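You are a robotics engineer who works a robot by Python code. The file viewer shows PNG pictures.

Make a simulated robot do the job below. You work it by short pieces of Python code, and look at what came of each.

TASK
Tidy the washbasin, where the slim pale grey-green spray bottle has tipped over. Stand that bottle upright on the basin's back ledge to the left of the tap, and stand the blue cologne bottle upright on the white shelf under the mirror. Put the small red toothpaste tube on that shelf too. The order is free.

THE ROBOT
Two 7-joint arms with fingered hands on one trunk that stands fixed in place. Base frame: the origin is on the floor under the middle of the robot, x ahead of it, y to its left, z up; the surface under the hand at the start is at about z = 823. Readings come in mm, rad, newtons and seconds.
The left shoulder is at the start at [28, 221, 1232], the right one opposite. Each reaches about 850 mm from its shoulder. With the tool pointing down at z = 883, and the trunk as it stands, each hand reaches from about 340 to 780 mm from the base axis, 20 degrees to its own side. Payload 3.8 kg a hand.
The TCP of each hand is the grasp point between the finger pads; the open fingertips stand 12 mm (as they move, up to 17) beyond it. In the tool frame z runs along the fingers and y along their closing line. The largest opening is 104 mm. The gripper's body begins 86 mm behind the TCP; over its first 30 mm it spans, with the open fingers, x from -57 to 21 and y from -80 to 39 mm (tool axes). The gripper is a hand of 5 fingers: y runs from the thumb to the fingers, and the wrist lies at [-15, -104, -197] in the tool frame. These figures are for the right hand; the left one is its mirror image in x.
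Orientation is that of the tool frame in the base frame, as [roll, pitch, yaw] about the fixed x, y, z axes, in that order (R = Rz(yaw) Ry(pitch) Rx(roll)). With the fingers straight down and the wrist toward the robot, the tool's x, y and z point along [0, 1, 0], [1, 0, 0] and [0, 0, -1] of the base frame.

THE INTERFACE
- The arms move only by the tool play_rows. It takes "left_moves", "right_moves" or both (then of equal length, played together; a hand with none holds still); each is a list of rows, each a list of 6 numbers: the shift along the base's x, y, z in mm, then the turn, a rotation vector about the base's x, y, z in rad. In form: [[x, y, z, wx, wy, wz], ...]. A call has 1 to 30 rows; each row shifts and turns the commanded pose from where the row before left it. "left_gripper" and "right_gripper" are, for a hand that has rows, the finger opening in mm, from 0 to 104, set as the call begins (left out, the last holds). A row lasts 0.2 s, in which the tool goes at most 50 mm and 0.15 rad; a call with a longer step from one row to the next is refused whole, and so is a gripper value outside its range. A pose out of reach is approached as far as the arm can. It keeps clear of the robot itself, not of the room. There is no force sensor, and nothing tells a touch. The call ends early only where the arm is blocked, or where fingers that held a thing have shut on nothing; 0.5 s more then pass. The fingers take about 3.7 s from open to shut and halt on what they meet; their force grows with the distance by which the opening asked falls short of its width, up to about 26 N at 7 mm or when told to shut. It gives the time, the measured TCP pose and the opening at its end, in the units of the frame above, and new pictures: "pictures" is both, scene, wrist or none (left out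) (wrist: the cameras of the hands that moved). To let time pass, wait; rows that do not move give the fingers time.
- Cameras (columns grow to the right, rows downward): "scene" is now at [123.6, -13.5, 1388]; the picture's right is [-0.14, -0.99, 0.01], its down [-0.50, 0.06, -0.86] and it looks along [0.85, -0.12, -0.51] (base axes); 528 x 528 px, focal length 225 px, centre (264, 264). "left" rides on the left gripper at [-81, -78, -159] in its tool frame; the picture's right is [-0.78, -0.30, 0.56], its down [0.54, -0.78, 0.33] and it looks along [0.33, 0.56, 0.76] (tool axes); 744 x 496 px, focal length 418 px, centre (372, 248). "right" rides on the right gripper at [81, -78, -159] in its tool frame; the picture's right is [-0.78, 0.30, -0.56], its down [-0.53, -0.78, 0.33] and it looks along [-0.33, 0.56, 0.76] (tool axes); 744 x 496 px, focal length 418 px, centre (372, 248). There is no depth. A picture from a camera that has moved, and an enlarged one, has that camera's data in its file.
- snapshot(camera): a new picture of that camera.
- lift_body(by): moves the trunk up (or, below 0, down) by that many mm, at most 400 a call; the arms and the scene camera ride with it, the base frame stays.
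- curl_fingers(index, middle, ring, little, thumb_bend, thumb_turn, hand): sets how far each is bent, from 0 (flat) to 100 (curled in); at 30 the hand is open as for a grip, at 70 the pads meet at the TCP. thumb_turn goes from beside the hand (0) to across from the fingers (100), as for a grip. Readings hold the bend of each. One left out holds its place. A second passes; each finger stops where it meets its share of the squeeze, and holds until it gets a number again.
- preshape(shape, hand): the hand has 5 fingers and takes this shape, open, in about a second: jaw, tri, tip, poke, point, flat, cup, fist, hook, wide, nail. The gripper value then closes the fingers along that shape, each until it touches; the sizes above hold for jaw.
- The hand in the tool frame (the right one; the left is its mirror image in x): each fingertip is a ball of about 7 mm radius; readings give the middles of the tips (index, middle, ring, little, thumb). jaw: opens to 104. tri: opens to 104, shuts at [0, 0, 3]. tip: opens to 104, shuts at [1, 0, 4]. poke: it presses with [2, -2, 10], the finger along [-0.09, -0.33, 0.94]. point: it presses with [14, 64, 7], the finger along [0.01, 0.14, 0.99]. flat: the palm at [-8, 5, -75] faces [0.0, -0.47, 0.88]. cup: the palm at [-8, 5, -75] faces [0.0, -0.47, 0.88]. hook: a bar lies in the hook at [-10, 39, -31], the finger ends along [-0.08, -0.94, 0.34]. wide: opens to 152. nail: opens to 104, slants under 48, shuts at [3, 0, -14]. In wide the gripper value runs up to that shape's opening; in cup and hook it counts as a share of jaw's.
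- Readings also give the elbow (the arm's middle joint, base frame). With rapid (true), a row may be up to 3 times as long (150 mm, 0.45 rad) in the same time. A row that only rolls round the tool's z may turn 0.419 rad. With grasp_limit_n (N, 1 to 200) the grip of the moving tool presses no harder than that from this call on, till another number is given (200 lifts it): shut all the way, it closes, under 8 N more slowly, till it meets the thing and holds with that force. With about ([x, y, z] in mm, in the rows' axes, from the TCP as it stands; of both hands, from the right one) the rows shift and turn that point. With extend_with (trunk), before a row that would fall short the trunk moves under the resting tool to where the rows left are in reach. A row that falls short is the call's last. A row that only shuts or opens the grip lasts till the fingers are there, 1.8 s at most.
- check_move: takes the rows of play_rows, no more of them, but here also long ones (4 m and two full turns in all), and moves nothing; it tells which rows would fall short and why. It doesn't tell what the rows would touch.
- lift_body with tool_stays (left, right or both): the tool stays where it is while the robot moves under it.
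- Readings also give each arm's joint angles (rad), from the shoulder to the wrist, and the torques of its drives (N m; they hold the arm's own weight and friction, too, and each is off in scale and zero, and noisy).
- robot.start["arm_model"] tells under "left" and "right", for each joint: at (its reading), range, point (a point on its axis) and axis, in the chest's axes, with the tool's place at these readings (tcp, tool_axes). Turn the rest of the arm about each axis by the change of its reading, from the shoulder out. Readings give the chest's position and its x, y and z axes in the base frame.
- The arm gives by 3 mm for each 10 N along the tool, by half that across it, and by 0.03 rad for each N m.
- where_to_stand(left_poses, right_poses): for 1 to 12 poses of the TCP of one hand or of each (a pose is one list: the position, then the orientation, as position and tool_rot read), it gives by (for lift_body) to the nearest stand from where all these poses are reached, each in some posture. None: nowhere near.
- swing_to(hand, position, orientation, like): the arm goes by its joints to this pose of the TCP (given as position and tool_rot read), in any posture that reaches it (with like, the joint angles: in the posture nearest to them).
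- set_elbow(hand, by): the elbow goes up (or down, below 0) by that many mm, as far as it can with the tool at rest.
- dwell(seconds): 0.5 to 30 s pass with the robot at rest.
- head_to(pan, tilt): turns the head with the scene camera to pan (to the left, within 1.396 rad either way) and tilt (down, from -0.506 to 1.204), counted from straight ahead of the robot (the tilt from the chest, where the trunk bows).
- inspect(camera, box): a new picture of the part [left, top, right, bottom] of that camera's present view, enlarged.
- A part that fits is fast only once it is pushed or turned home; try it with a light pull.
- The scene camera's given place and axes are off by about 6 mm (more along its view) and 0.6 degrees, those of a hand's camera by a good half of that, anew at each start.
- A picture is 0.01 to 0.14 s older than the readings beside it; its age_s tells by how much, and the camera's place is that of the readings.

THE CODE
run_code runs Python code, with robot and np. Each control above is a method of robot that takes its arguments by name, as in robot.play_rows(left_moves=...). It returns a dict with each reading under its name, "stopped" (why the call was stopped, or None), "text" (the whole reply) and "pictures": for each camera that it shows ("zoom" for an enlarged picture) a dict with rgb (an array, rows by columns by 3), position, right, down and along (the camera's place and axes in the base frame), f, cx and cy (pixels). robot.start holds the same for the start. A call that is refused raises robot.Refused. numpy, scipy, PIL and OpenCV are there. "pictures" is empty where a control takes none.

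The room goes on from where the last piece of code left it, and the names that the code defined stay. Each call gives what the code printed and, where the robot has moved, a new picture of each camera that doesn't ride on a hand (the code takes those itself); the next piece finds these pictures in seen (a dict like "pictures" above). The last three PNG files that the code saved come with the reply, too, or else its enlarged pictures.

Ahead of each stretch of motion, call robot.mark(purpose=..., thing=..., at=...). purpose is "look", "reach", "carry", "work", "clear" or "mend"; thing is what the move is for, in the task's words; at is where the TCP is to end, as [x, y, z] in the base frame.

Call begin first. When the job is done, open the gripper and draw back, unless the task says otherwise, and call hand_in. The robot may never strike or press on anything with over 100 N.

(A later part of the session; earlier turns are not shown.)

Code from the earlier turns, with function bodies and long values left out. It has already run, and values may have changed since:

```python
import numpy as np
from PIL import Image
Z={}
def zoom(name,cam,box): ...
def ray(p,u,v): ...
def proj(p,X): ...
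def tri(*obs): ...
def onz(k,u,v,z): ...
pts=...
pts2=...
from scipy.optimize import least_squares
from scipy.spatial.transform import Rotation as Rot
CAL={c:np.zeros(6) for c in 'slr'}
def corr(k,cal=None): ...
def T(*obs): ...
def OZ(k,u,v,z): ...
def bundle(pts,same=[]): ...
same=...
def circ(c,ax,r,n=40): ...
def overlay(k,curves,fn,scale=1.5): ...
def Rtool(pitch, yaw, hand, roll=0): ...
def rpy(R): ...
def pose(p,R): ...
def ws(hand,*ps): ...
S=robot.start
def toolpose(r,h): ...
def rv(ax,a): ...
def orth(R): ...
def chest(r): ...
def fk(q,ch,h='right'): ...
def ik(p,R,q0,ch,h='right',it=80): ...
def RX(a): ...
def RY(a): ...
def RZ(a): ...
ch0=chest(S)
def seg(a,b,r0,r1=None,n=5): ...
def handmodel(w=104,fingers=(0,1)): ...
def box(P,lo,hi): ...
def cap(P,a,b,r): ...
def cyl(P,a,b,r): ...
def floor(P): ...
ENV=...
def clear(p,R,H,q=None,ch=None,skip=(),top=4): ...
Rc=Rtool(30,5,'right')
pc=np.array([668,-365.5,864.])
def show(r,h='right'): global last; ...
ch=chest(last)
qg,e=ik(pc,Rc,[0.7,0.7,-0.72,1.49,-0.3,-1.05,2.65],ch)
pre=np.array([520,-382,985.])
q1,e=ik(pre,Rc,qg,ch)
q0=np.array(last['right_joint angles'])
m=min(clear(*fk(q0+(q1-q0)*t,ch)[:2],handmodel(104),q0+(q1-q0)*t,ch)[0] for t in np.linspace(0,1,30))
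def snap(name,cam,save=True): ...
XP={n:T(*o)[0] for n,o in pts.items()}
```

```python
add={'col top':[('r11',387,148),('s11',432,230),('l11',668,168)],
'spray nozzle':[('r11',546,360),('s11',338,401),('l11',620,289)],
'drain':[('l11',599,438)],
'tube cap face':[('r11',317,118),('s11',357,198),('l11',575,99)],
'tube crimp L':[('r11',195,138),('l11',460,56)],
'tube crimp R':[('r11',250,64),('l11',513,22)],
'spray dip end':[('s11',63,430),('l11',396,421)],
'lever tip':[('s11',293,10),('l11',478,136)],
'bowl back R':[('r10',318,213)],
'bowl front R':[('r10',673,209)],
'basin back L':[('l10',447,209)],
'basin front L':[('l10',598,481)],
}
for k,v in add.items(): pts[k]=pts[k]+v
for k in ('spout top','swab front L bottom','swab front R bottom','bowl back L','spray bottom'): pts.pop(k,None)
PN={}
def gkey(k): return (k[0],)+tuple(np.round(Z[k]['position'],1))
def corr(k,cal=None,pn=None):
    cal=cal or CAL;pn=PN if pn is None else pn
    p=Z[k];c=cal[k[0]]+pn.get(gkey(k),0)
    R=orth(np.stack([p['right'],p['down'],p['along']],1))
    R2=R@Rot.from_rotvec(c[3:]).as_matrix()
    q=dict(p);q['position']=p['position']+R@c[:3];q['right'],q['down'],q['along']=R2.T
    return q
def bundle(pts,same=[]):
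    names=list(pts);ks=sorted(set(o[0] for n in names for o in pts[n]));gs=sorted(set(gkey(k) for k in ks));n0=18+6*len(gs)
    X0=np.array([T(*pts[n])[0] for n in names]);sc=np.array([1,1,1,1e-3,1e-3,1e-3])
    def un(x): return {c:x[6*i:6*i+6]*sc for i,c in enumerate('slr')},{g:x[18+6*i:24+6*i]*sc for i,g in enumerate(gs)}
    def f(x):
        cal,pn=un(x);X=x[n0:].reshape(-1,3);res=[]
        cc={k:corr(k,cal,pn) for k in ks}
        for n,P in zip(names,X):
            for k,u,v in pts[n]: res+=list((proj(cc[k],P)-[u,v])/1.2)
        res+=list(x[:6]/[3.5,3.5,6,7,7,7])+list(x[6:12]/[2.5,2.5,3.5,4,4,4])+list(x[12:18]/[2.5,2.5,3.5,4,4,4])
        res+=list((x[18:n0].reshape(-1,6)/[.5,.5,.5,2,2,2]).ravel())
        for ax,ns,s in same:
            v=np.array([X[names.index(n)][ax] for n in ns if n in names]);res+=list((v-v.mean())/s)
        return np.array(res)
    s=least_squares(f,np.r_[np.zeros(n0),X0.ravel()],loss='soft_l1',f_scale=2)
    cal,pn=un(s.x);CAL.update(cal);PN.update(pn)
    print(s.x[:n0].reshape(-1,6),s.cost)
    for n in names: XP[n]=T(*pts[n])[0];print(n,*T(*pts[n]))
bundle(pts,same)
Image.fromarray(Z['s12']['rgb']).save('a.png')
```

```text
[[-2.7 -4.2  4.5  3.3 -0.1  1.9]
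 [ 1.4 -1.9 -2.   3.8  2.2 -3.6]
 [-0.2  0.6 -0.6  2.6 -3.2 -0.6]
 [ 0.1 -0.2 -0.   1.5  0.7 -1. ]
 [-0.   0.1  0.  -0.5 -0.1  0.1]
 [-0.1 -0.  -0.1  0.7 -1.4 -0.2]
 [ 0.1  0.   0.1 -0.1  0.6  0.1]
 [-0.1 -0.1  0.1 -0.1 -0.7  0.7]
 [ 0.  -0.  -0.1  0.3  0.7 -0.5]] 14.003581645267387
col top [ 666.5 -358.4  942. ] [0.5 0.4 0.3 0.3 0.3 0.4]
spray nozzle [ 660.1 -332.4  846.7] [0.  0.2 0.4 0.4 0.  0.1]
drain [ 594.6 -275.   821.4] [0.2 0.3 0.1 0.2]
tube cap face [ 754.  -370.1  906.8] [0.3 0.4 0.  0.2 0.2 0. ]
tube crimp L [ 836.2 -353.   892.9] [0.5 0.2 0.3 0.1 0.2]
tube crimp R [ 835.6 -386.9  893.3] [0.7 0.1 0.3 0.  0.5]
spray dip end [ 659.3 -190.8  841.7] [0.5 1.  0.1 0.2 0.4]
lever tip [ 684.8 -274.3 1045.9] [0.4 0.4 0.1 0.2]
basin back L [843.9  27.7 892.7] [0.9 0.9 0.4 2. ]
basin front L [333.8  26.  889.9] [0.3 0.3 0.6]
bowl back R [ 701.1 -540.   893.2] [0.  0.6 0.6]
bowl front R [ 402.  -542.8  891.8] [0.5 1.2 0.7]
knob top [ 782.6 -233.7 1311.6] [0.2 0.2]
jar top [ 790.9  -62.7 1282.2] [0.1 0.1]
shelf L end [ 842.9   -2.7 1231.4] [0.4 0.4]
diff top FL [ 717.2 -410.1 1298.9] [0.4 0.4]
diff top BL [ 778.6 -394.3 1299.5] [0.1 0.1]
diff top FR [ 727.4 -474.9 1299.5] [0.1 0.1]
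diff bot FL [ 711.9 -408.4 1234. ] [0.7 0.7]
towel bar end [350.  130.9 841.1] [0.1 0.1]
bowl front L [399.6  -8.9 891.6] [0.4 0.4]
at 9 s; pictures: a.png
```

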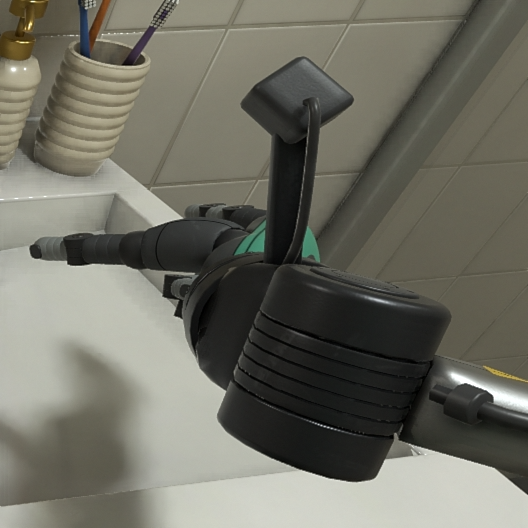

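```python
def linedist(k,u,v,a,ax):
    o,d=ray(corr(k),u,v);n=np.cross(d,ax);return abs((a-o)@n)/np.linalg.norm(n)
def fitcyl(obs,a0,ax0,r0,through=(),fixax=False):
    a0=np.array(a0,float);ax0=np.array(ax0,float);e1=np.cross(ax0,[.6,.7,.3]);e1/=np.linalg.norm(e1);e2=np.cross(ax0,e1)
    def un(x):
        ax=ax0+x[2]*e1+x[3]*e2;return a0+x[0]*e1+x[1]*e2,ax/np.linalg.norm(ax),r0+x[4]
    def f(x):
        a,ax,r=un(x);res=[linedist(*o,a,ax)-r for o in obs]
        for P in through: res+=list(np.cross(P-a,ax))
        return np.r_[res,x[2:4]*(1e3 if fixax else 0.5)]
    s=least_squares(f,np.zeros(5));a,ax,r=un(s.x);print('a',a,'ax',ax.round(3).tolist(),'r %.1f'%r,'res',s.fun[:len(obs)]);return a,ax,r
ca,cax,cr=fitcyl([('r11',560,151),('r11',635,198),('r11',480,293),('r11',560,331),('s11',358,322),('s11',347,388),('s11',464,338),('s11',442,418),('l11',617,228),('l11',621,266),('l11',727,226),('l11',724,256)],[667,-361,880],[0,0,1],24,[XP['col top']])
sa,sax,sr=fitcyl([('s11',60,392),('s11',235,384),('s11',60,469),('s11',235,461),('l11',380,399),('l11',528,316),('l11',410,447),('l11',555,367),('r1',112,230),('r1',240,305),('r1',68,287),('r1',232,386)],[660,-240,840],[0,1,0],17.5)
soa=fitcyl([('s11',405,172),('s11',446,40),('l11',611,15),('r10',120,240),('r10',190,298),('r10',190,210),('r10',238,262),('r1',592,290),('r1',655,230),('r1',670,352),('r1',735,305)],[780,-445,940],[0,0,1],30,fixax=True)
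print('tap base',T(('s11',178,219),('l11',410,208),('r1',362,172)))
print('aerator bottom',T(('s11',295,241),('l11',546,283)))
print('plug',OZ('r11',130,250,900),OZ('r1',465,135,897))
for uv in [(0,66),(250,217),(340,272),(470,355),(700,495)]: print('ledge edge',OZ('r1',*uv,892.5))
for uv in [(540,8),(400,240),(290,410)]: print('ledge edge',OZ('r11',*uv,892.5))
for k,uv in [('r11',(527,318)),('r11',(455,470)),('r11',(650,25)),('s11',(20,408)),('s11',(330,385)),('s11',(500,357)),('r1',(20,155)),('r1',(330,350)),('l11',(300,428))]:
    o,d=ray(corr(k),*uv); print('floor line',k,[o+d*(x-o[0])/d[0] for x in (690,695,700)])
print('swab',T(*pts2['swab front L bottom']),T(*pts2['swab front R bottom']))
for uv in [(287,78),(368,137),(528,5)]: print('lid',OZ('l2',*uv,1297))
for uv in [(403,78),(436,12)]: print('lid',OZ('r2',*uv,1297))
for uv in [(100,415),(200,400),(300,362),(400,310),(500,248),(600,180),(700,106)]: print('shelf rim l',OZ('l2',*uv,1232))
for uv in [(100,62),(200,145),(300,220),(400,290),(500,355)]: print('shelf rim r',OZ('r2',*uv,1232))
top=XP['col top']
cv=[circ(sa+sax*54,sax,sr),circ(sa-sax*45,sax,sr),circ(sa-sax*99,sax,10),
    circ(top,cax,10),circ(top-48*cax,cax,cr),circ(top-112*cax,cax,cr-2),
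    circ(XP['tube cap face'],[1,0,-0.15],12.3),circ([757,-274,893],[0,0,1],27),circ([635,-274,958],[0,0,1],11)]
overlay('r11',cv,'a.png');overlay('l11',cv,'b.png');overlay('s11',cv,'c.png')
```

```text
a [ 666.2 -363.7  880. ] ax [0.004, 0.083, 0.997] r 24.2 res [-0.2  0.3 -0.3  0.3  0.2 -0.9  0.2 -0.3  0.2  0.4  0.4 -0.3]
a [ 659.9 -240.   839.4] ax [-0.003, 0.999, 0.04] r 18.5 res [ 0.3  0.6  0.3  0.7 -1.2 -1.3  0.2 -0.4  0.1  1.6 -0.9  0.1]
a [ 779.2 -445.1  940. ] ax [-0.0, -0.0, 1.0] r 29.1 res [ 0.  -0.7  0.5 -0.1  0.9  0.4 -2.2 -1.   0.4  0.7  1.1]
tap base (array([ 758.8, -272.4,  896.2]), array([1.7, 3.4, 1.9]))
aerator bottom (array([ 636.8, -274.2,  960.4]), array([0.2, 0.2]))
plug [ 813.6 -309.2  900. ] [ 818.6 -308.   897. ]
ledge edge [ 700.9 -110.4  892.5]
ledge edge [ 702.7 -241.9  892.5]
ledge edge [ 703.1 -293.7  892.5]
ledge edge [ 701.9 -374.1  892.5]
ledge edge [ 703.3 -529.4  892.5]
ledge edge [ 698.8 -433.3  892.5]
ledge edge [ 699.  -344.3  892.5]
ledge edge [ 702.  -290.7  892.5]
floor line r11 [array([ 690. , -343.4,  831.5]), array([ 695. , -343.9,  826. ]), array([ 700. , -344.5,  820.5])]
floor line r11 [array([ 690. , -293.4,  828.8]), array([ 695. , -293.1,  823.2]), array([ 700. , -292.8,  817.6])]
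floor line r11 [array([ 690. , -456.8,  846.3]), array([ 695. , -459.5,  841.1]), array([ 700. , -462.1,  835.8])]
floor line s11 [array([ 690. , -177.6,  831.8]), array([ 695. , -179.2,  827.5]), array([ 700. , -180.8,  823.2])]
floor line s11 [array([ 690. , -344.9,  832. ]), array([ 695. , -348.1,  827.8]), array([ 700. , -351.3,  823.5])]
floor line s11 [array([ 690. , -437.5,  842.8]), array([ 695. , -441.6,  838.7]), array([ 700. , -445.7,  834.5])]
floor line r1 [array([ 690. , -132.6,  840.9]), array([ 695. , -130.4,  830.2]), array([ 700. , -128.2,  819.5])]
floor line r1 [array([ 690. , -313.5,  830.9]), array([ 695. , -313.9,  820. ]), array([ 700. , -314.2,  809.1])]
floor line l11 [array([ 690. , -142.3,  839.9]), array([ 695. , -143.1,  828.7]), array([ 700. , -143.9,  817.5])]
swab (array([ 750.3, -202.5, 1235.5]), array([1.2, 0.9, 1.4])) (array([ 758.7, -272.4, 1236.6]), array([1.3, 1.4, 0.8]))
lid [ 809.7 -186.8 1297. ]
lid [ 742.1 -194.3 1297. ]
lid [ 747.6 -276.  1297. ]
lid [ 752.9 -281.7 1297. ]
lid [ 822.  -275.6 1297. ]
shelf rim l [ 757.1  -11.6 1232. ]
shelf rim l [ 723.2  -63.4 1232. ]
shelf rim l [ 705.5 -115.8 1232. ]
shelf rim l [ 696.5 -167.6 1232. ]
shelf rim l [ 693.2 -218.4 1232. ]
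shelf rim l [ 693.  -267.5 1232. ]
shelf rim l [ 695.6 -315.3 1232. ]
shelf rim r [ 687.7 -157.5 1232. ]
shelf rim r [ 683.8 -217.1 1232. ]
shelf rim r [ 684.4 -279.5 1232. ]
shelf rim r [ 688.2 -346.6 1232. ]
shelf rim r [ 695.9 -419.8 1232. ]
at 9 s; pictures: a.png, b.png, c.png
```

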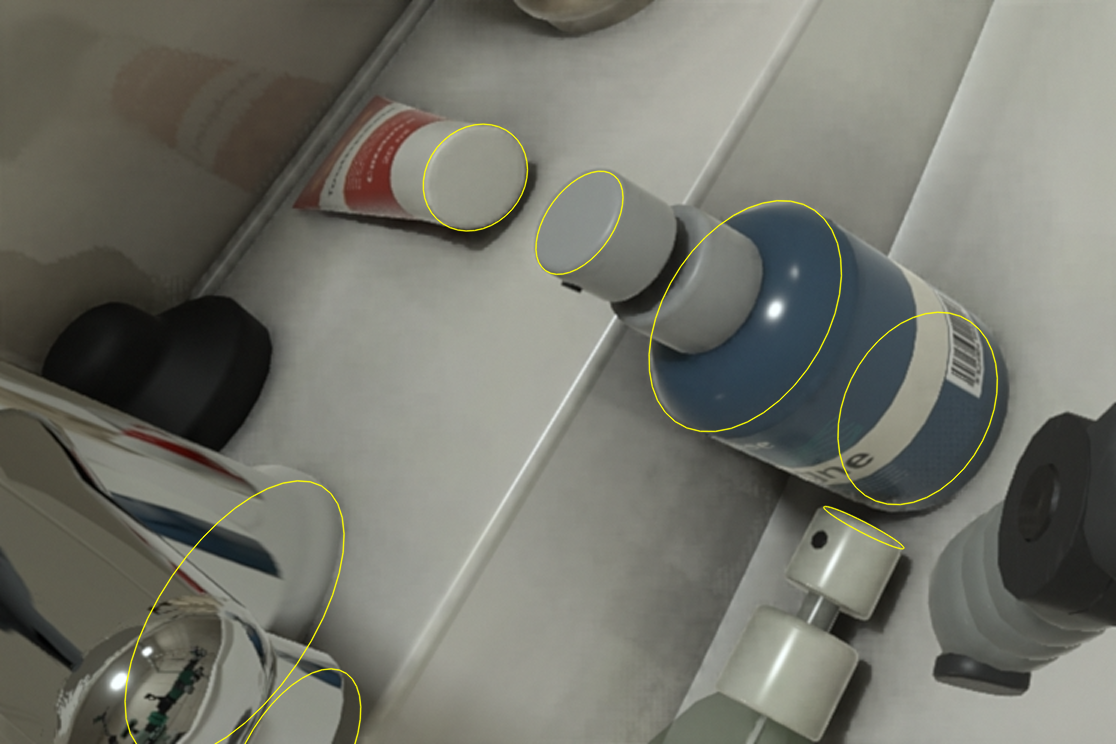

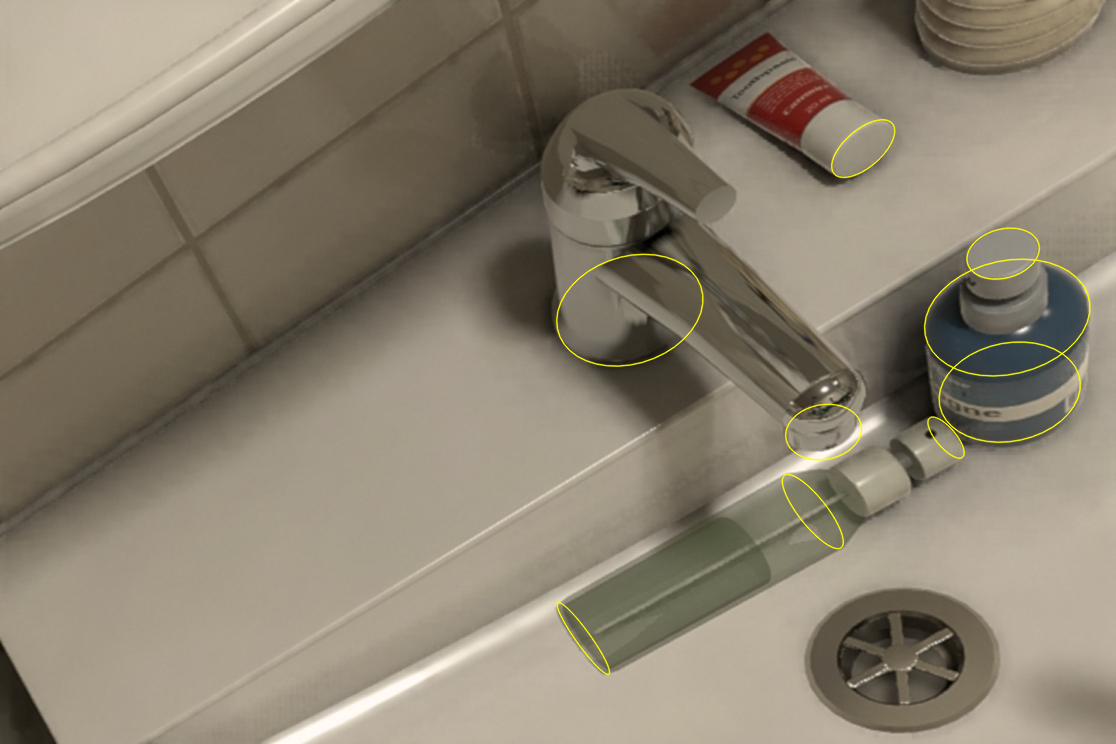

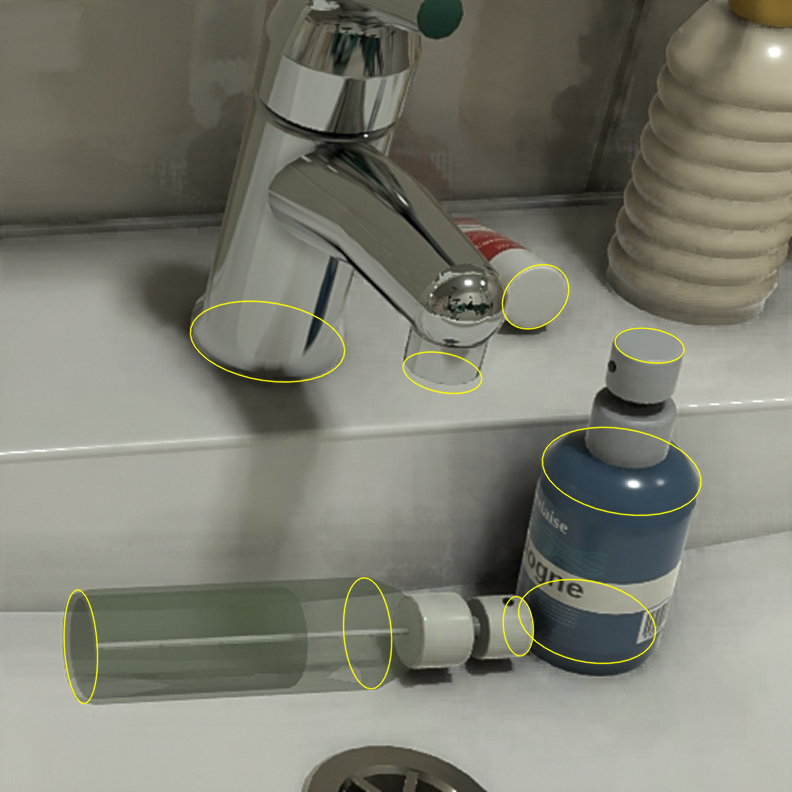

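```python
from scipy.interpolate import PchipInterpolator, CubicSpline
from scipy.spatial.transform import RotationSpline
def floor(P):
    z=820+42*((P[:,1]+275)/266)**2+np.clip(600-P[:,0],0,200)*0.02
    return np.maximum(P[:,2]-np.minimum(z,880),box(P,[333,-580,300],[844,28,893]))
ENV.update({'wall':lambda P:842-P[:,0],'mirror':lambda P:cyl(P,[815,-275,1700],[855,-275,1700],390),
'ledge':lambda P:np.maximum(box(P,[690,-580,700],[855,28,893]),(694.5+(P[:,2]-822)*0.085)-P[:,0]),'rimF':lambda P:box(P,[333,-580,300],[403,28,893]),
'rimL':lambda P:box(P,[333,-10,700],[855,28,893]),'rimR':lambda P:box(P,[333,-580,700],[855,-540,893]),'floor':floor,
'tap':lambda P:cap(P,[759,-274,893],[745,-274,1020],26),'lever':lambda P:cap(P,[745,-274,1035],[690,-274,1045],12),
'spout':lambda P:np.minimum(cap(P,[735,-274,962],[640,-274,977],16),cyl(P,[637,-274,958],[637,-274,975],11.5)),
'soap':lambda P:np.minimum(cyl(P,[779,-445,893],[779,-445,1006],30),np.minimum(cap(P,[779,-445,1000],[779,-445,1050],14),cap(P,[779,-445,1048],[738,-432,1045],6))),
'cup':lambda P:cyl(P,[760,-530,893],[760,-530,1085],42),'plug':lambda P:cyl(P,[816,-308,893],[816,-308,925],22),
'shelf':lambda P:box(P,[685,-548,1205],[855,0,1235]),'jar':lambda P:cyl(P,[791,-63,1230],[791,-63,1283],31),
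'swab':lambda P:box(P,[742,-283,1230],[825,-185,1300]),'diff':lambda P:np.minimum(box((P-[753,-434.6,0])@RZ(12),[-34,-34,1230],[34,34,1301]),cap(P,[753,-440,1340],[753,-440,1410],42)),
'towel':lambda P:np.minimum(cap(P,[350,131,841],[850,131,841],25),cap(P,[400,340,841],[850,160,841],10)),
'col':lambda P:np.minimum(cyl(P,top-117*cax,top-42*cax,24.3),cyl(P,top-42*cax,top,12.5)),
'spray':lambda P:np.minimum(cyl(P,sa+54*sax,sa-52*sax,18),cyl(P,sa-52*sax,sa-100*sax,11.5)),
'tube':lambda P:cyl(P,[754,-370,906.5],[836,-370,895],12.5)})
def bez(ctrl,n=200):
    from math import comb
    t=np.linspace(0,1,n)[:,None];m=len(ctrl)-1
    return sum(comb(m,i)*t**i*(1-t)**(m-i)*np.array(c,float) for i,c in enumerate(ctrl))
def path(way,v=36,w=0.125,blend=0.45,start=None,ramp=3):
    # corners are rounded; returns poses, one per row
    way=[start or CMD]+[(np.array(p,float),R) for p,R in way]
    Q=[Rot.from_matrix(R).as_quat() for _,R in way]
    for i in range(1,len(Q)):
        if Q[i]@Q[i-1]<0: Q[i]=-Q[i]
    V=[np.r_[p,q] for (p,_),q in zip(way,Q)];D=[];cur=V[0]
    for i in range(1,len(V)-1):
        a=V[i]+(V[i-1]-V[i])*blend;b=V[i]+(V[i+1]-V[i])*blend
        D+=[bez([cur,a]),bez([a,V[i],b])];cur=b
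    D=np.concatenate(D+[bez([cur,V[-1]])]);rr=Rot.from_quat(D[:,3:])
    ds=np.maximum(np.linalg.norm(np.diff(D[:,:3],axis=0),axis=1)/v,(rr[1:]*rr[:-1].inv()).magnitude()/w);s=np.r_[0,np.cumsum(ds)]
    n=1
    while True:
        i=np.arange(n);sp=np.minimum(1,np.minimum((i+1)/ramp,(n-i-0.3)/(ramp+0.5)))
        if sp.sum()>=s[-1]: break
        n+=1
    ss=np.cumsum(sp)/sp.sum()*s[-1]
    O=np.stack([np.interp(ss,s,D[:,j]) for j in range(7)],1)
    return [(o[:3],Rot.from_quat(o[3:]).as_matrix()) for o in O]
def rows(ps,start=None):
    out=[];p0,R0=start or CMD
    for p,R in ps:
        out.append([float(a) for a in np.r_[p-p0,Rot.from_matrix(R@R0.T).as_rotvec()]]);p0,R0=p,R
    return out
def sim(ps,H,skip=(),every=2,q=None,ch=None,top=3,check=True):
    q=np.array(last['right_joint angles']) if q is None else q;ch=ch or chest(last)
    for i,(p,R) in enumerate(ps):
        q,e=ik(p,R,q,ch)
        if i%every==0 or i==len(ps)-1 or e>1e-3: print(i,p,q.round(2).tolist(),'ERR %.3f'%e if e>1e-3 else '',clear(p,R,H,q,ch,skip,top))
    if check: print(robot.check_move(right_moves=rows(ps[::-1][::int(np.ceil(len(ps)/30))][::-1]))['text'].split('\nright fingertips')[0])
    return q
def play(ps,**kw):
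    global CMD
    for i in range(0,len(ps),30):
        part=ps[i:i+30];r=robot.play_rows(right_moves=rows(part),**kw);show(r);CMD=part[-1]
        p,R=toolpose(r,'right');print('   err',p-CMD[0],np.degrees(Rot.from_matrix(R@CMD[1].T).as_rotvec()))
        if r['stopped']: print(r['text']);break
    return r
CMD=(pre,Rc)
Rg=RX(-4.8)@Rtool(30,3,'right');pg=np.array([662,-364.5,874.])
ps=path([(pg-70*Rg[:,2],Rg),(pg,Rg)],v=26)
sim(ps,handmodel(74))
robot.mark(purpose='reach',thing='blue cologne bottle',at=pg.tolist())
play(ps,right_gripper=74)
snap('r20','right');zoom('s20','scene',[310,215,430,335]);Image.fromarray(Z['s20']['rgb']).save('s20.png')
```

```text
0 [ 525.9 -380.8  979.5] [0.3, 1.42, -0.32, 2.35, 0.18, -1.45, 2.77]  [(81.3, 'rimF', 'f3'), (102.7, 'spout', 'thumb'), (121.7, 'floor', 'f3')]
2 [ 555.3 -374.5  952.1] [0.41, 1.18, -0.44, 2.22, 0.0, -1.47, 2.63]  [(71.3, 'rimF', 'palm'), (77.1, 'spout', 'thumb'), (90.0, 'col', 'thumb')]
4 [ 591.4 -367.7  919.9] [0.52, 1.0, -0.56, 2.05, -0.14, -1.44, 2.57]  [(47.8, 'col', 'f0'), (51.3, 'rimF', 'fore'), (62.2, 'spout', 'thumb')]
6 [ 631.2 -364.6  891.9] [0.61, 0.87, -0.64, 1.85, -0.23, -1.36, 2.55]  [(16.9, 'col', 'f0'), (20.9, 'rimF', 'fore'), (33.6, 'spray', 'thumb')]
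8 [ 657.8 -364.5  876.5] [0.67, 0.79, -0.67, 1.71, -0.26, -1.3, 2.55]  [(8.5, 'rimF', 'fore'), (12.5, 'col', 'f1'), (13.3, 'spray', 'thumb')]
9 [ 662.  -364.5  874. ] [0.68, 0.78, -0.67, 1.69, -0.27, -1.29, 2.55]  [(6.7, 'rimF', 'fore'), (11.6, 'col', 'f2'), (11.7, 'spray', 'thumb')]
every row is in reach
t 11.4 stopped None
   position [662.1, -365.6, 874.5]
   tool_rot [2.974, -1.039, 0.196]
   gripper_width 73.8
   bend [41.0, 42.0, 95.0, 96.0, 42.0, 99.0]
   fingertips [[8.7, 43.7, 4.5], [-9.4, 43.3, 4.4], [-25.4, -6.8, -54.9], [-37.7, -8.8, -62.4], [0.4, -44.7, 2.7]]
   joint angles [0.674, 0.775, -0.661, 1.684, -0.272, -1.286, 2.539]
   joint torques [12.2, 5.12, 5.15, 4.11, -0.85, 0.08, -0.17]
   elbow [185.9, -412.5, 941.7]
   chest [18.8, -1.1, 1132.8] [0.9864, 0.0001, -0.1646] left [430.6, -4.4, 1436.2]
   err [ 0.1 -1.1  0.5] [-0.1 -0.1 -0.1]
at 11 s; pictures: scene, r20.png, s20.png
```

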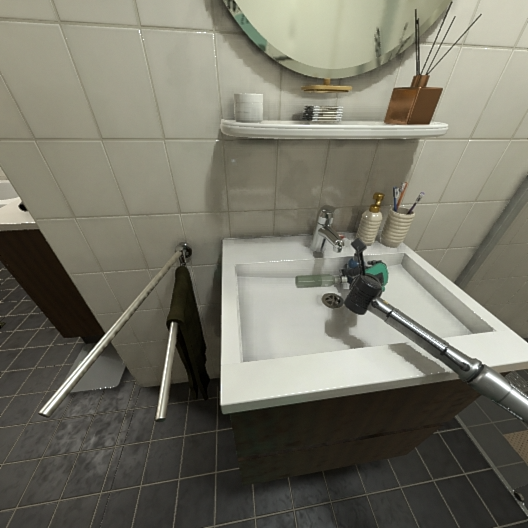

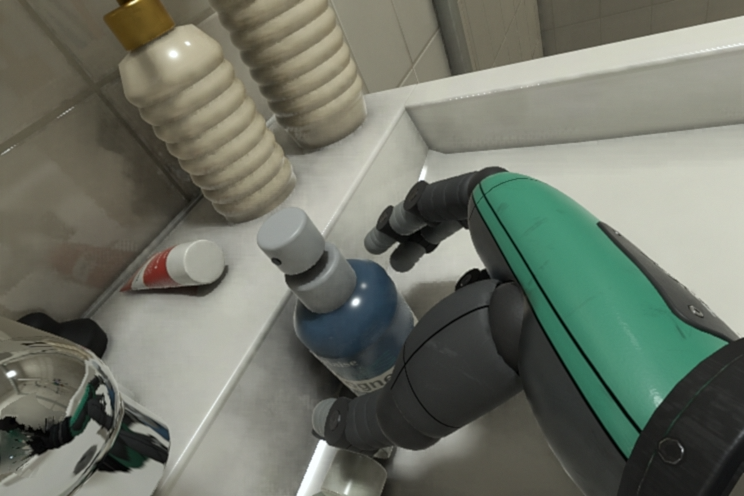

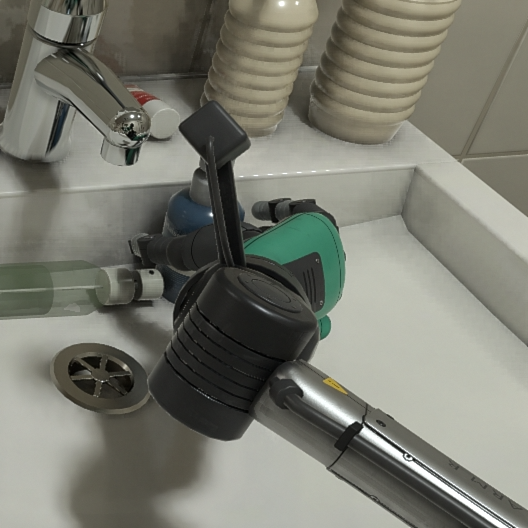

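```python
grasp_r=last
zoom('r21','right',[90,170,420,390])
p,R=toolpose(last,'right');tips=[p+R@np.array(t) for t in last['right_fingertips']]
overlay('r21',cv+tips+[XP[k] for k in ('tube crimp L','tube crimp R','col top','tube cap face')],'a.png',1)
print({n:proj(corr('r21'),XP[n]) for n in ('tube crimp L','tube crimp R','col top','tube cap face')},proj(corr('r20'),XP['bowl back R']))
zoom('l21','left',[564,105,744,225]);overlay('l21',tips,'b.png',1)
```

```text
{'tube crimp L': array([ 59.9, 276.4]), 'tube crimp R': array([142.6, 187.4]), 'col top': array([428.2, 130.4]), 'tube cap face': array([254.7, 207.6])} [405.  103.8]
at 11 s; pictures: a.png, b.png
```

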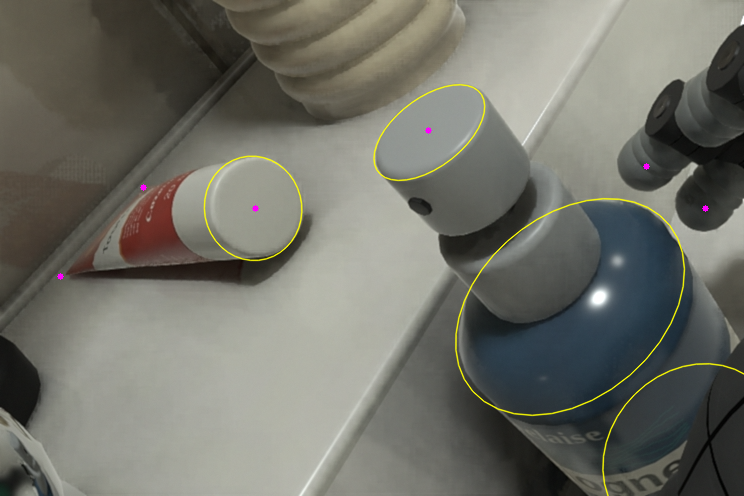

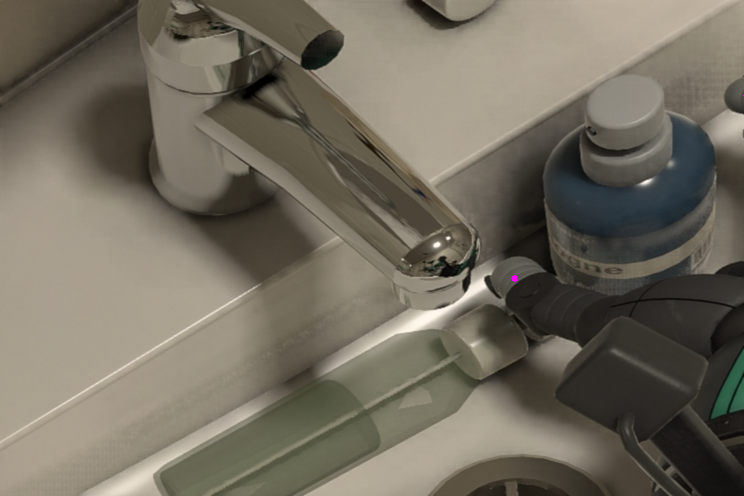

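```python
show(robot.play_rows(right_moves=[[0,0,0,0,0,0]],right_gripper=0,grasp_limit_n=18))
snap('r22','right',False);overlay('r22',cv,'a.png',1.3)
zoom('r23','right',[200,170,530,390]);overlay('r23',cv,'b.png',1)
zoom('l23','left',[564,105,744,225]);overlay('l23',cv,'c.png',1)
```

```text
t 13.5 stopped None
   position [662.1, -364.6, 873.1]
   tool_rot [2.974, -1.039, 0.196]
   gripper_width 39.4
   bend [55.0, 55.0, 99.0, 100.0, 55.0, 100.0]
   fingertips [[9.1, 27.3, 4.3], [-8.2, 26.1, 4.1], [-25.0, -7.2, -60.8], [-36.1, -6.8, -66.5], [1.6, -29.6, 2.9]]
   joint angles [0.672, 0.775, -0.661, 1.682, -0.272, -1.286, 2.541]
   joint torques [12.21, 5.68, 5.53, 4.6, -0.86, 0.22, -0.1]
   elbow [185.9, -412.5, 941.7]
   chest [18.9, -1.1, 1132.7] [0.9863, 0.0, -0.1648] left [430.7, -4.4, 1436.2]
at 13 s; pictures: scene, a.png, b.png, c.png
```

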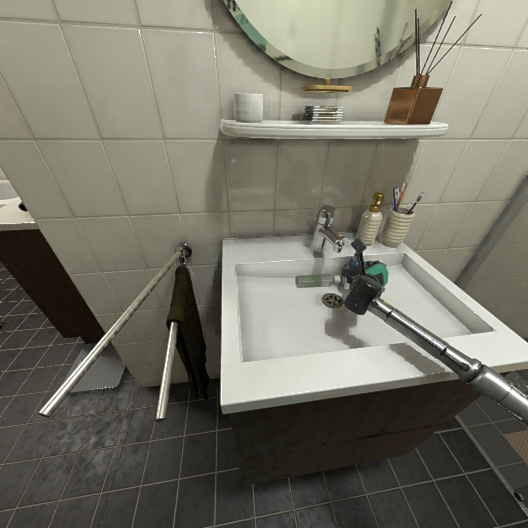

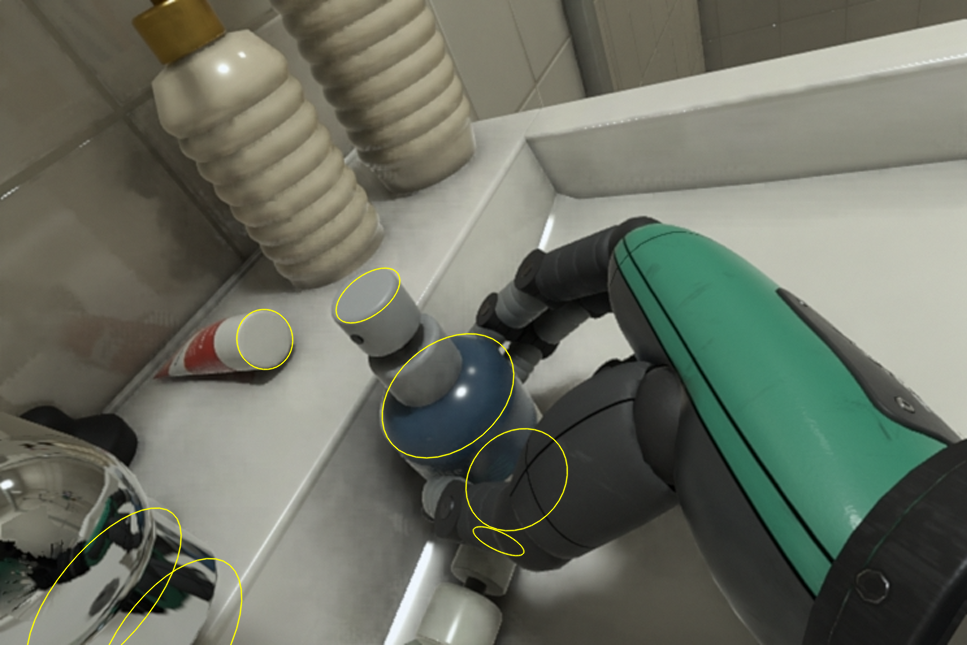

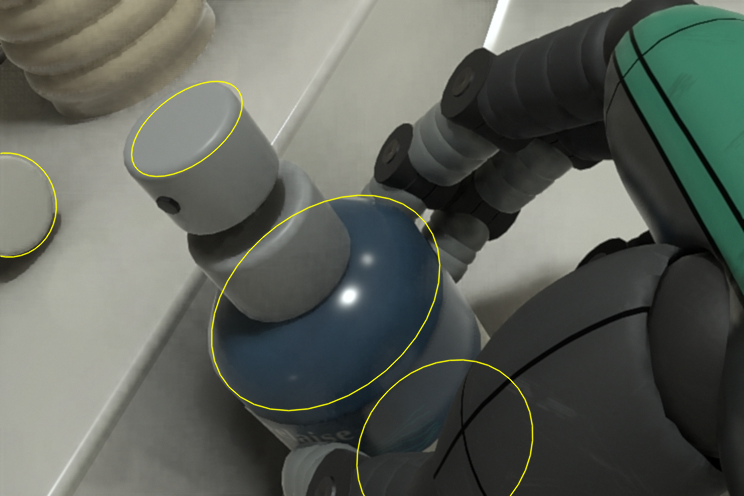

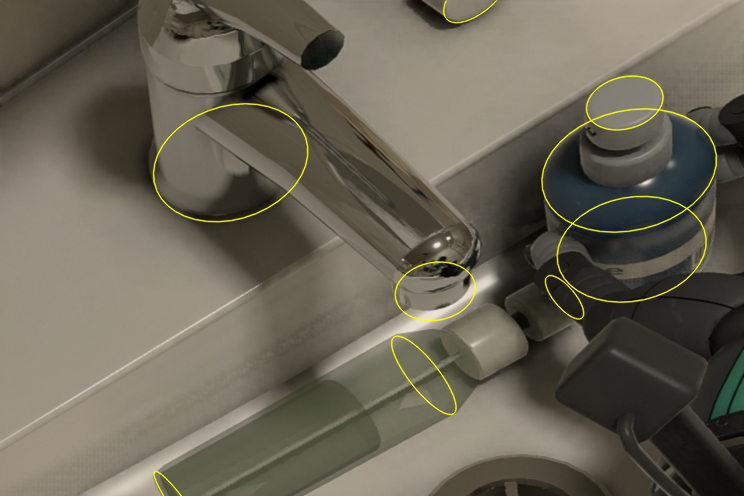

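```python
p,R=toolpose(last,'right')
col_top=R.T@(top-p);col_ax=R.T@cax;print(col_top,col_ax*100)
def withcol(w=42):
    H=handmodel(w);H['obj']=np.r_[seg(col_top-95*col_ax,col_top-58*col_ax,25,25,3),seg(col_top-35*col_ax,col_top-8*col_ax,13,12,3)];return H
Rpl=Rtool(30,3,'right')
ps=path([([657,-378,925],Rg),([590,-392,1040],Rpl),([590,-352,1300],Rpl),([660,-348,1310],Rpl)],v=40)
q=sim(ps,withcol(),skip=('col',))
ppl=np.array([748,-344,1279.]);q,e=ik(ppl,Rpl,q,chest(last));print(q.round(2).tolist(),e,clear(ppl,Rpl,handmodel(66),q,chest(last),top=5))
```

```text
[ 62.2  -0.1 -30.7] [ 86.9   0.2 -49.5]
0 [ 660.7 -367.9  886.8] [0.68, 0.79, -0.65, 1.71, -0.25, -1.3, 2.52]  [(7.6, 'spray', 'obj'), (8.1, 'ledge', 'obj'), (10.8, 'floor', 'obj')]
2 [ 642.2 -380.6  948.8] [0.69, 0.9, -0.56, 1.87, -0.1, -1.39, 2.43]  [(32.0, 'ledge', 'obj'), (48.9, 'spout', 'thumb'), (57.5, 'rimF', 'fore')]
4 [ 606.4 -387.3 1019.8] [0.69, 1.02, -0.42, 2.06, 0.09, -1.52, 2.37]  [(74.4, 'spout', 'thumb'), (100.1, 'lever', 'thumb'), (103.6, 'ledge', 'obj')]
6 [ 592.2 -382.  1098.1] [0.86, 1.0, -0.37, 2.1, 0.22, -1.67, 2.25]  [(87.4, 'shelf', 'obj'), (108.3, 'lever', 'obj'), (109.3, 'spout', 'obj')]
8 [ 590.  -370.9 1177.3] [1.14, 0.91, -0.41, 2.03, 0.26, -1.83, 2.1]  [(67.3, 'shelf', 'obj'), (106.2, 'diff', 'obj'), (127.0, 'rimF', 'fore')]
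10 [ 594.6 -358.6 1256.1] [1.43, 0.78, -0.48, 1.88, 0.25, -1.93, 1.97]  [(61.4, 'shelf', 'obj'), (98.5, 'diff', 'f0'), (136.7, 'swab', 'obj')]
12 [ 632.9 -349.5 1306.1] [1.64, 0.65, -0.57, 1.61, 0.19, -1.88, 1.9]  [(41.1, 'shelf', 'obj'), (65.9, 'diff', 'f0'), (99.1, 'swab', 'obj')]
14 [ 660. -348. 1310.] [1.68, 0.6, -0.6, 1.48, 0.17, -1.81, 1.9]  [(28.5, 'shelf', 'obj'), (45.3, 'diff', 'f0'), (76.2, 'swab', 'obj')]
every row is in reach
[1.73, 0.45, -0.68, 1.1, 0.1, -1.55, 1.94] 1.7673809479757243e-05 [(6.1, 'diff', 'f0'), (10.2, 'swab', 'thumb'), (17.0, 'shelf', 'f3'), (61.4, 'mirror', 'f0'), (70.3, 'wall', 'f0')]
at 13 s; pictures: scene
```

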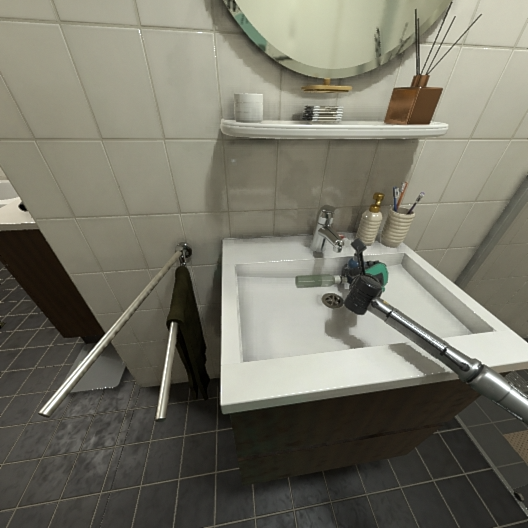

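```python
Rpl=Rtool(30,-4,'right')
ps=path([([657,-378,925],Rg),([595,-392,1040],Rtool(30,0,'right')),([595,-345,1300],Rpl),([660,-340,1310],Rpl)],v=40,ramp=4)
robot.mark(purpose='carry',thing='blue cologne bottle',at=[743,-343,1279])
play(ps)
def colcurves(r):
    p,R=toolpose(r,'right');t=p+R@col_top;a=R@col_ax
    return [circ(t,a,10),circ(t-48*a,a,cr),circ(t-111*a,a,cr),circ(t-117*a,a,cr-4)]
snap('r30','right',False);overlay('r30',colcurves(last),'a.png',1.3)
zoom('s30','scene',[300,20,450,170]);overlay('s30',colcurves(last),'b.png',1.5)
zoom('s31','scene',[288,210,376,298]);overlay('s31',cv[:3],'c.png',1)
```

```text
t 17.8 stopped None
   position [660.0, -340.4, 1310.3]
   tool_rot [-3.134, -1.05, -0.078]
   gripper_width 39.4
   bend [55.0, 55.0, 100.0, 100.0, 55.0, 100.0]
   fingertips [[9.1, 27.3, 4.3], [-8.2, 26.1, 4.1], [-25.2, -4.1, -66.4], [-37.0, -4.6, -70.2], [0.7, -28.9, 3.2]]
   joint angles [1.738, 0.543, -0.684, 1.417, 0.086, -1.885, 1.981]
   joint torques [16.77, -1.59, 3.91, 2.24, -0.63, 0.87, -0.07]
   elbow [315.8, -356.6, 1149.4]
   chest [18.1, -1.3, 1131.1] [0.9861, 0.0, -0.1662] left [431.1, -4.4, 1436.1]
   err [ 0.  -0.4  0.3] [ 0.2 -0.2 -0.1]
at 18 s; pictures: scene, a.png, b.png, c.png
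```

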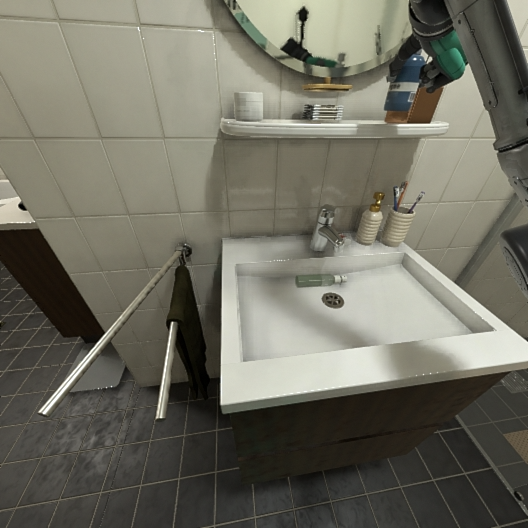

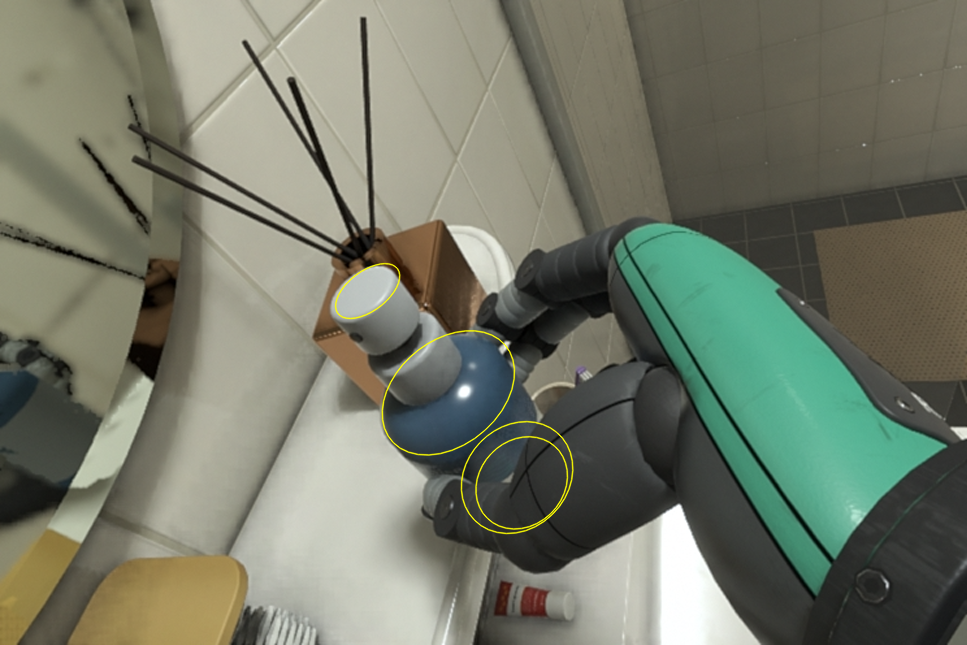

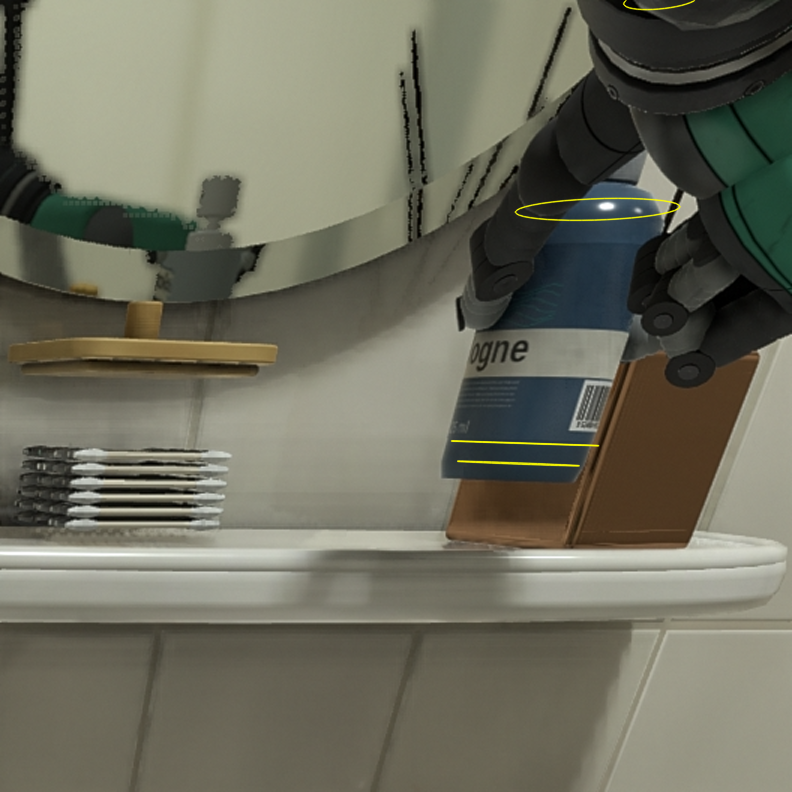

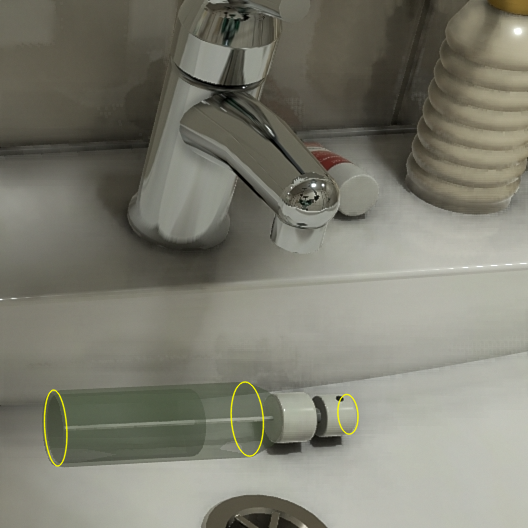

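```python
shelf_r=last
zoom('r31','right',[190,130,430,290]);zoom('s32','scene',[368,60,456,148]);zoom('r32','right',[30,216,450,496])
p,R=toolpose(last,'right');tips=[p+R@np.array(t) for t in last['right_fingertips']]
dp=[XP[k] for k in XP if k.startswith('diff') or k.startswith('tube')]
overlay('r31',dp,'a.png',1);overlay('s32',dp+tips,'b.png',2);overlay('r32',dp,'c.png',1.5)
print(corr('s32')['position'])
```

```text
[ 176.   -11.7 1270.4]
at 18 s; pictures: a.png, b.png, c.png
```

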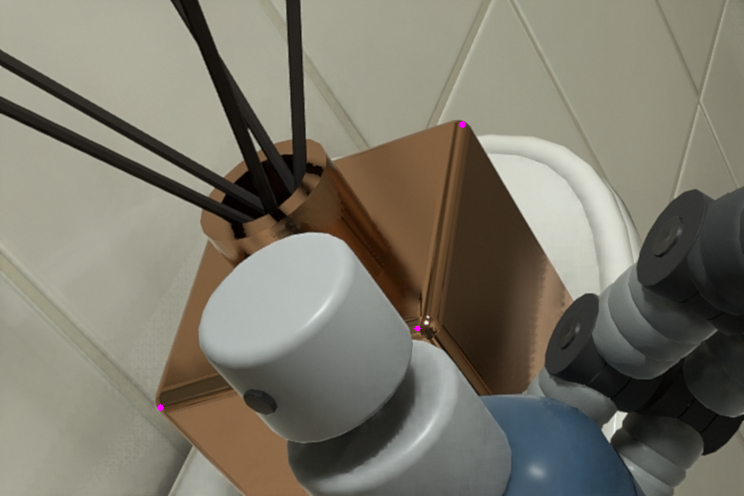

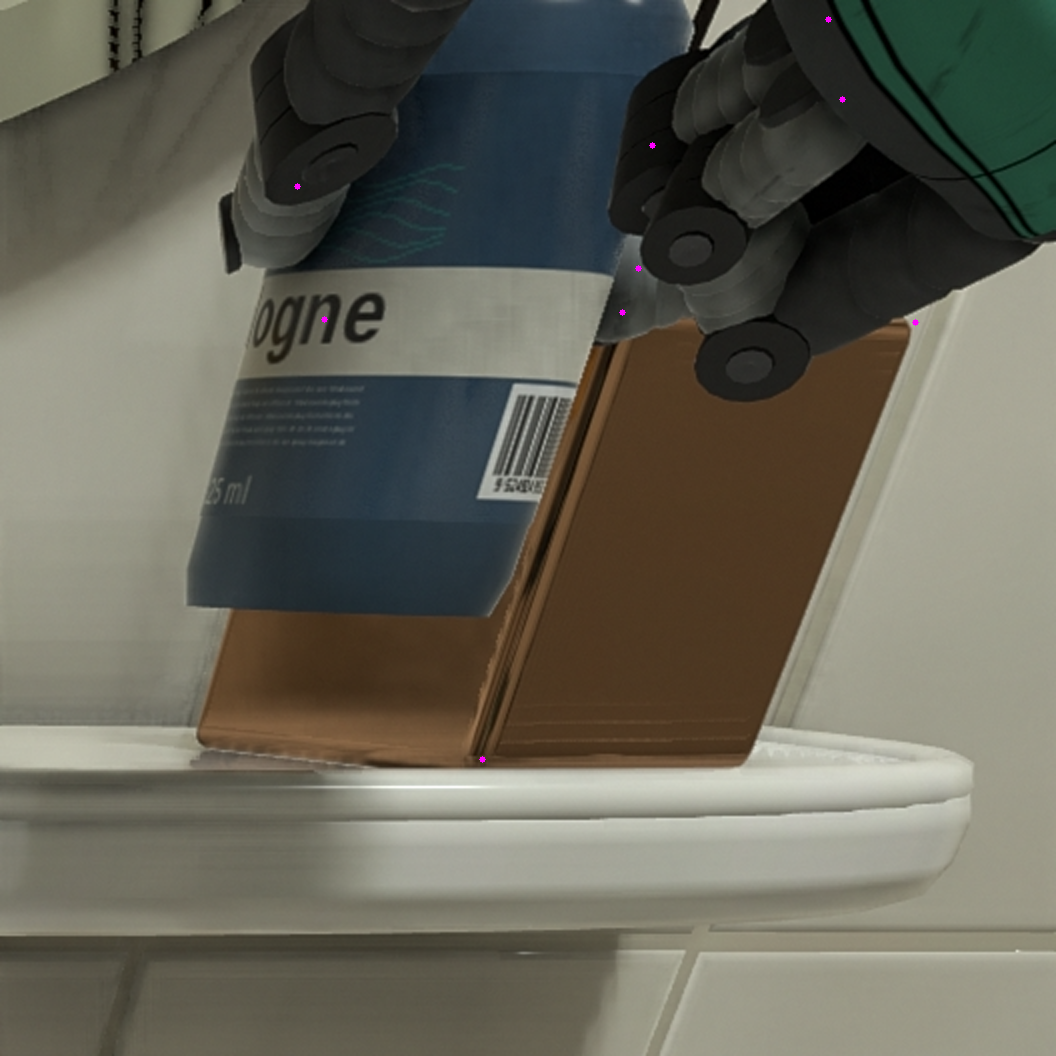

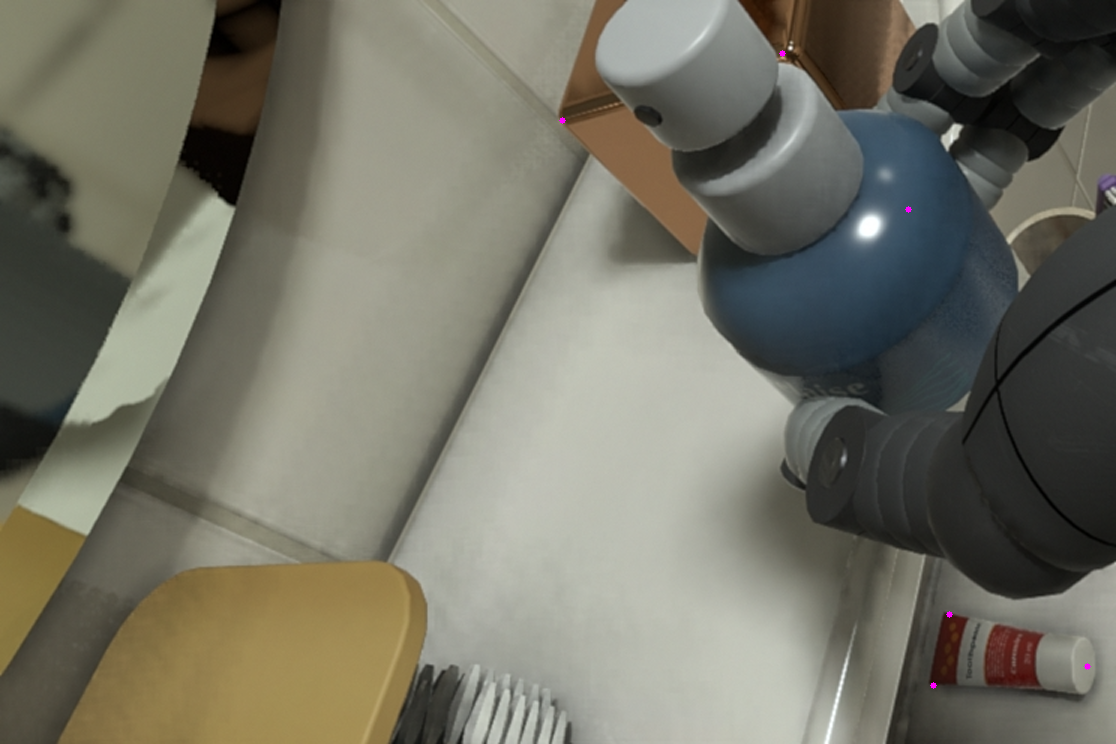

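```python
def OX(k,u,v,x):
    o,d=ray(corr(k),u,v);return o+d*(x-o[0])/d[0]
print('base',OX('s32',338/2,611/2,664),'model',p+R@(col_top-117*col_ax))
print('base L,R',OX('s32',188/2,605/2,676),OX('s32',488/2,617/2,652))
print('diff BL bottom',OX('s32',205/2,747/2,778),'FL',OX('s32',370/2,766/2,740),'back edge',OX('s32',100/2,729/2,842),OX('r32',500/1.5,335/1.5,842))
print('rim top',OX('s32',100/2,770/2,700),'under',OX('s32',100/2,933/2,692))
print(T(('s32',50,364.5),('r32',333,223)))
fitcyl([('s32',190/2,560/2),('s32',255/2,310/2),('s32',530/2,535/2),('s32',612/2,280/2),('s32',690/2,50/2),('r32',1015/1.5,262/1.5),('r32',980/1.5,200/1.5),('r32',720/1.5,330/1.5),('r32',785/1.5,395/1.5)],p+R@(col_top-70*col_ax),[0,0,1],24)
print('lid',[OZ('r32',u/1.5,v/1.5,1299) for u,v in [(200,568),(385,562),(412,600),(385,740)]])
```

```text
base [ 664.  -338.6 1257.3] model [ 664.  -340.2 1262.5]
base L,R [ 676.  -319.6 1257.4] [ 652.  -356.7 1257.3]
diff BL bottom [ 778.  -394.8 1231. ] FL [ 740.  -406.1 1230.8] back edge [ 842.  -409.  1229.9] [ 842.  -366.6 1233.9]
rim top [ 700.  -326.4 1232.4] under [ 692. -330. 1208.]
(array([ 827.3, -379.6, 1235. ]), array([18.1, 18.1]))
a [ 666.9 -340.6 1309.5] ax [-0.003, -0.009, 1.0] r 23.7 res [-0.   0.8  0.5 -0.2 -0.3 -0.3  0.2 -0.5 -0.3]
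lid [array([ 816.6, -278.8, 1299. ]), array([ 764.2, -286. , 1299. ]), array([ 752.6, -280.5, 1299. ]), array([ 743.6, -258.9, 1299. ])]
at 18 s; pictures: none, as the robot has not moved
```

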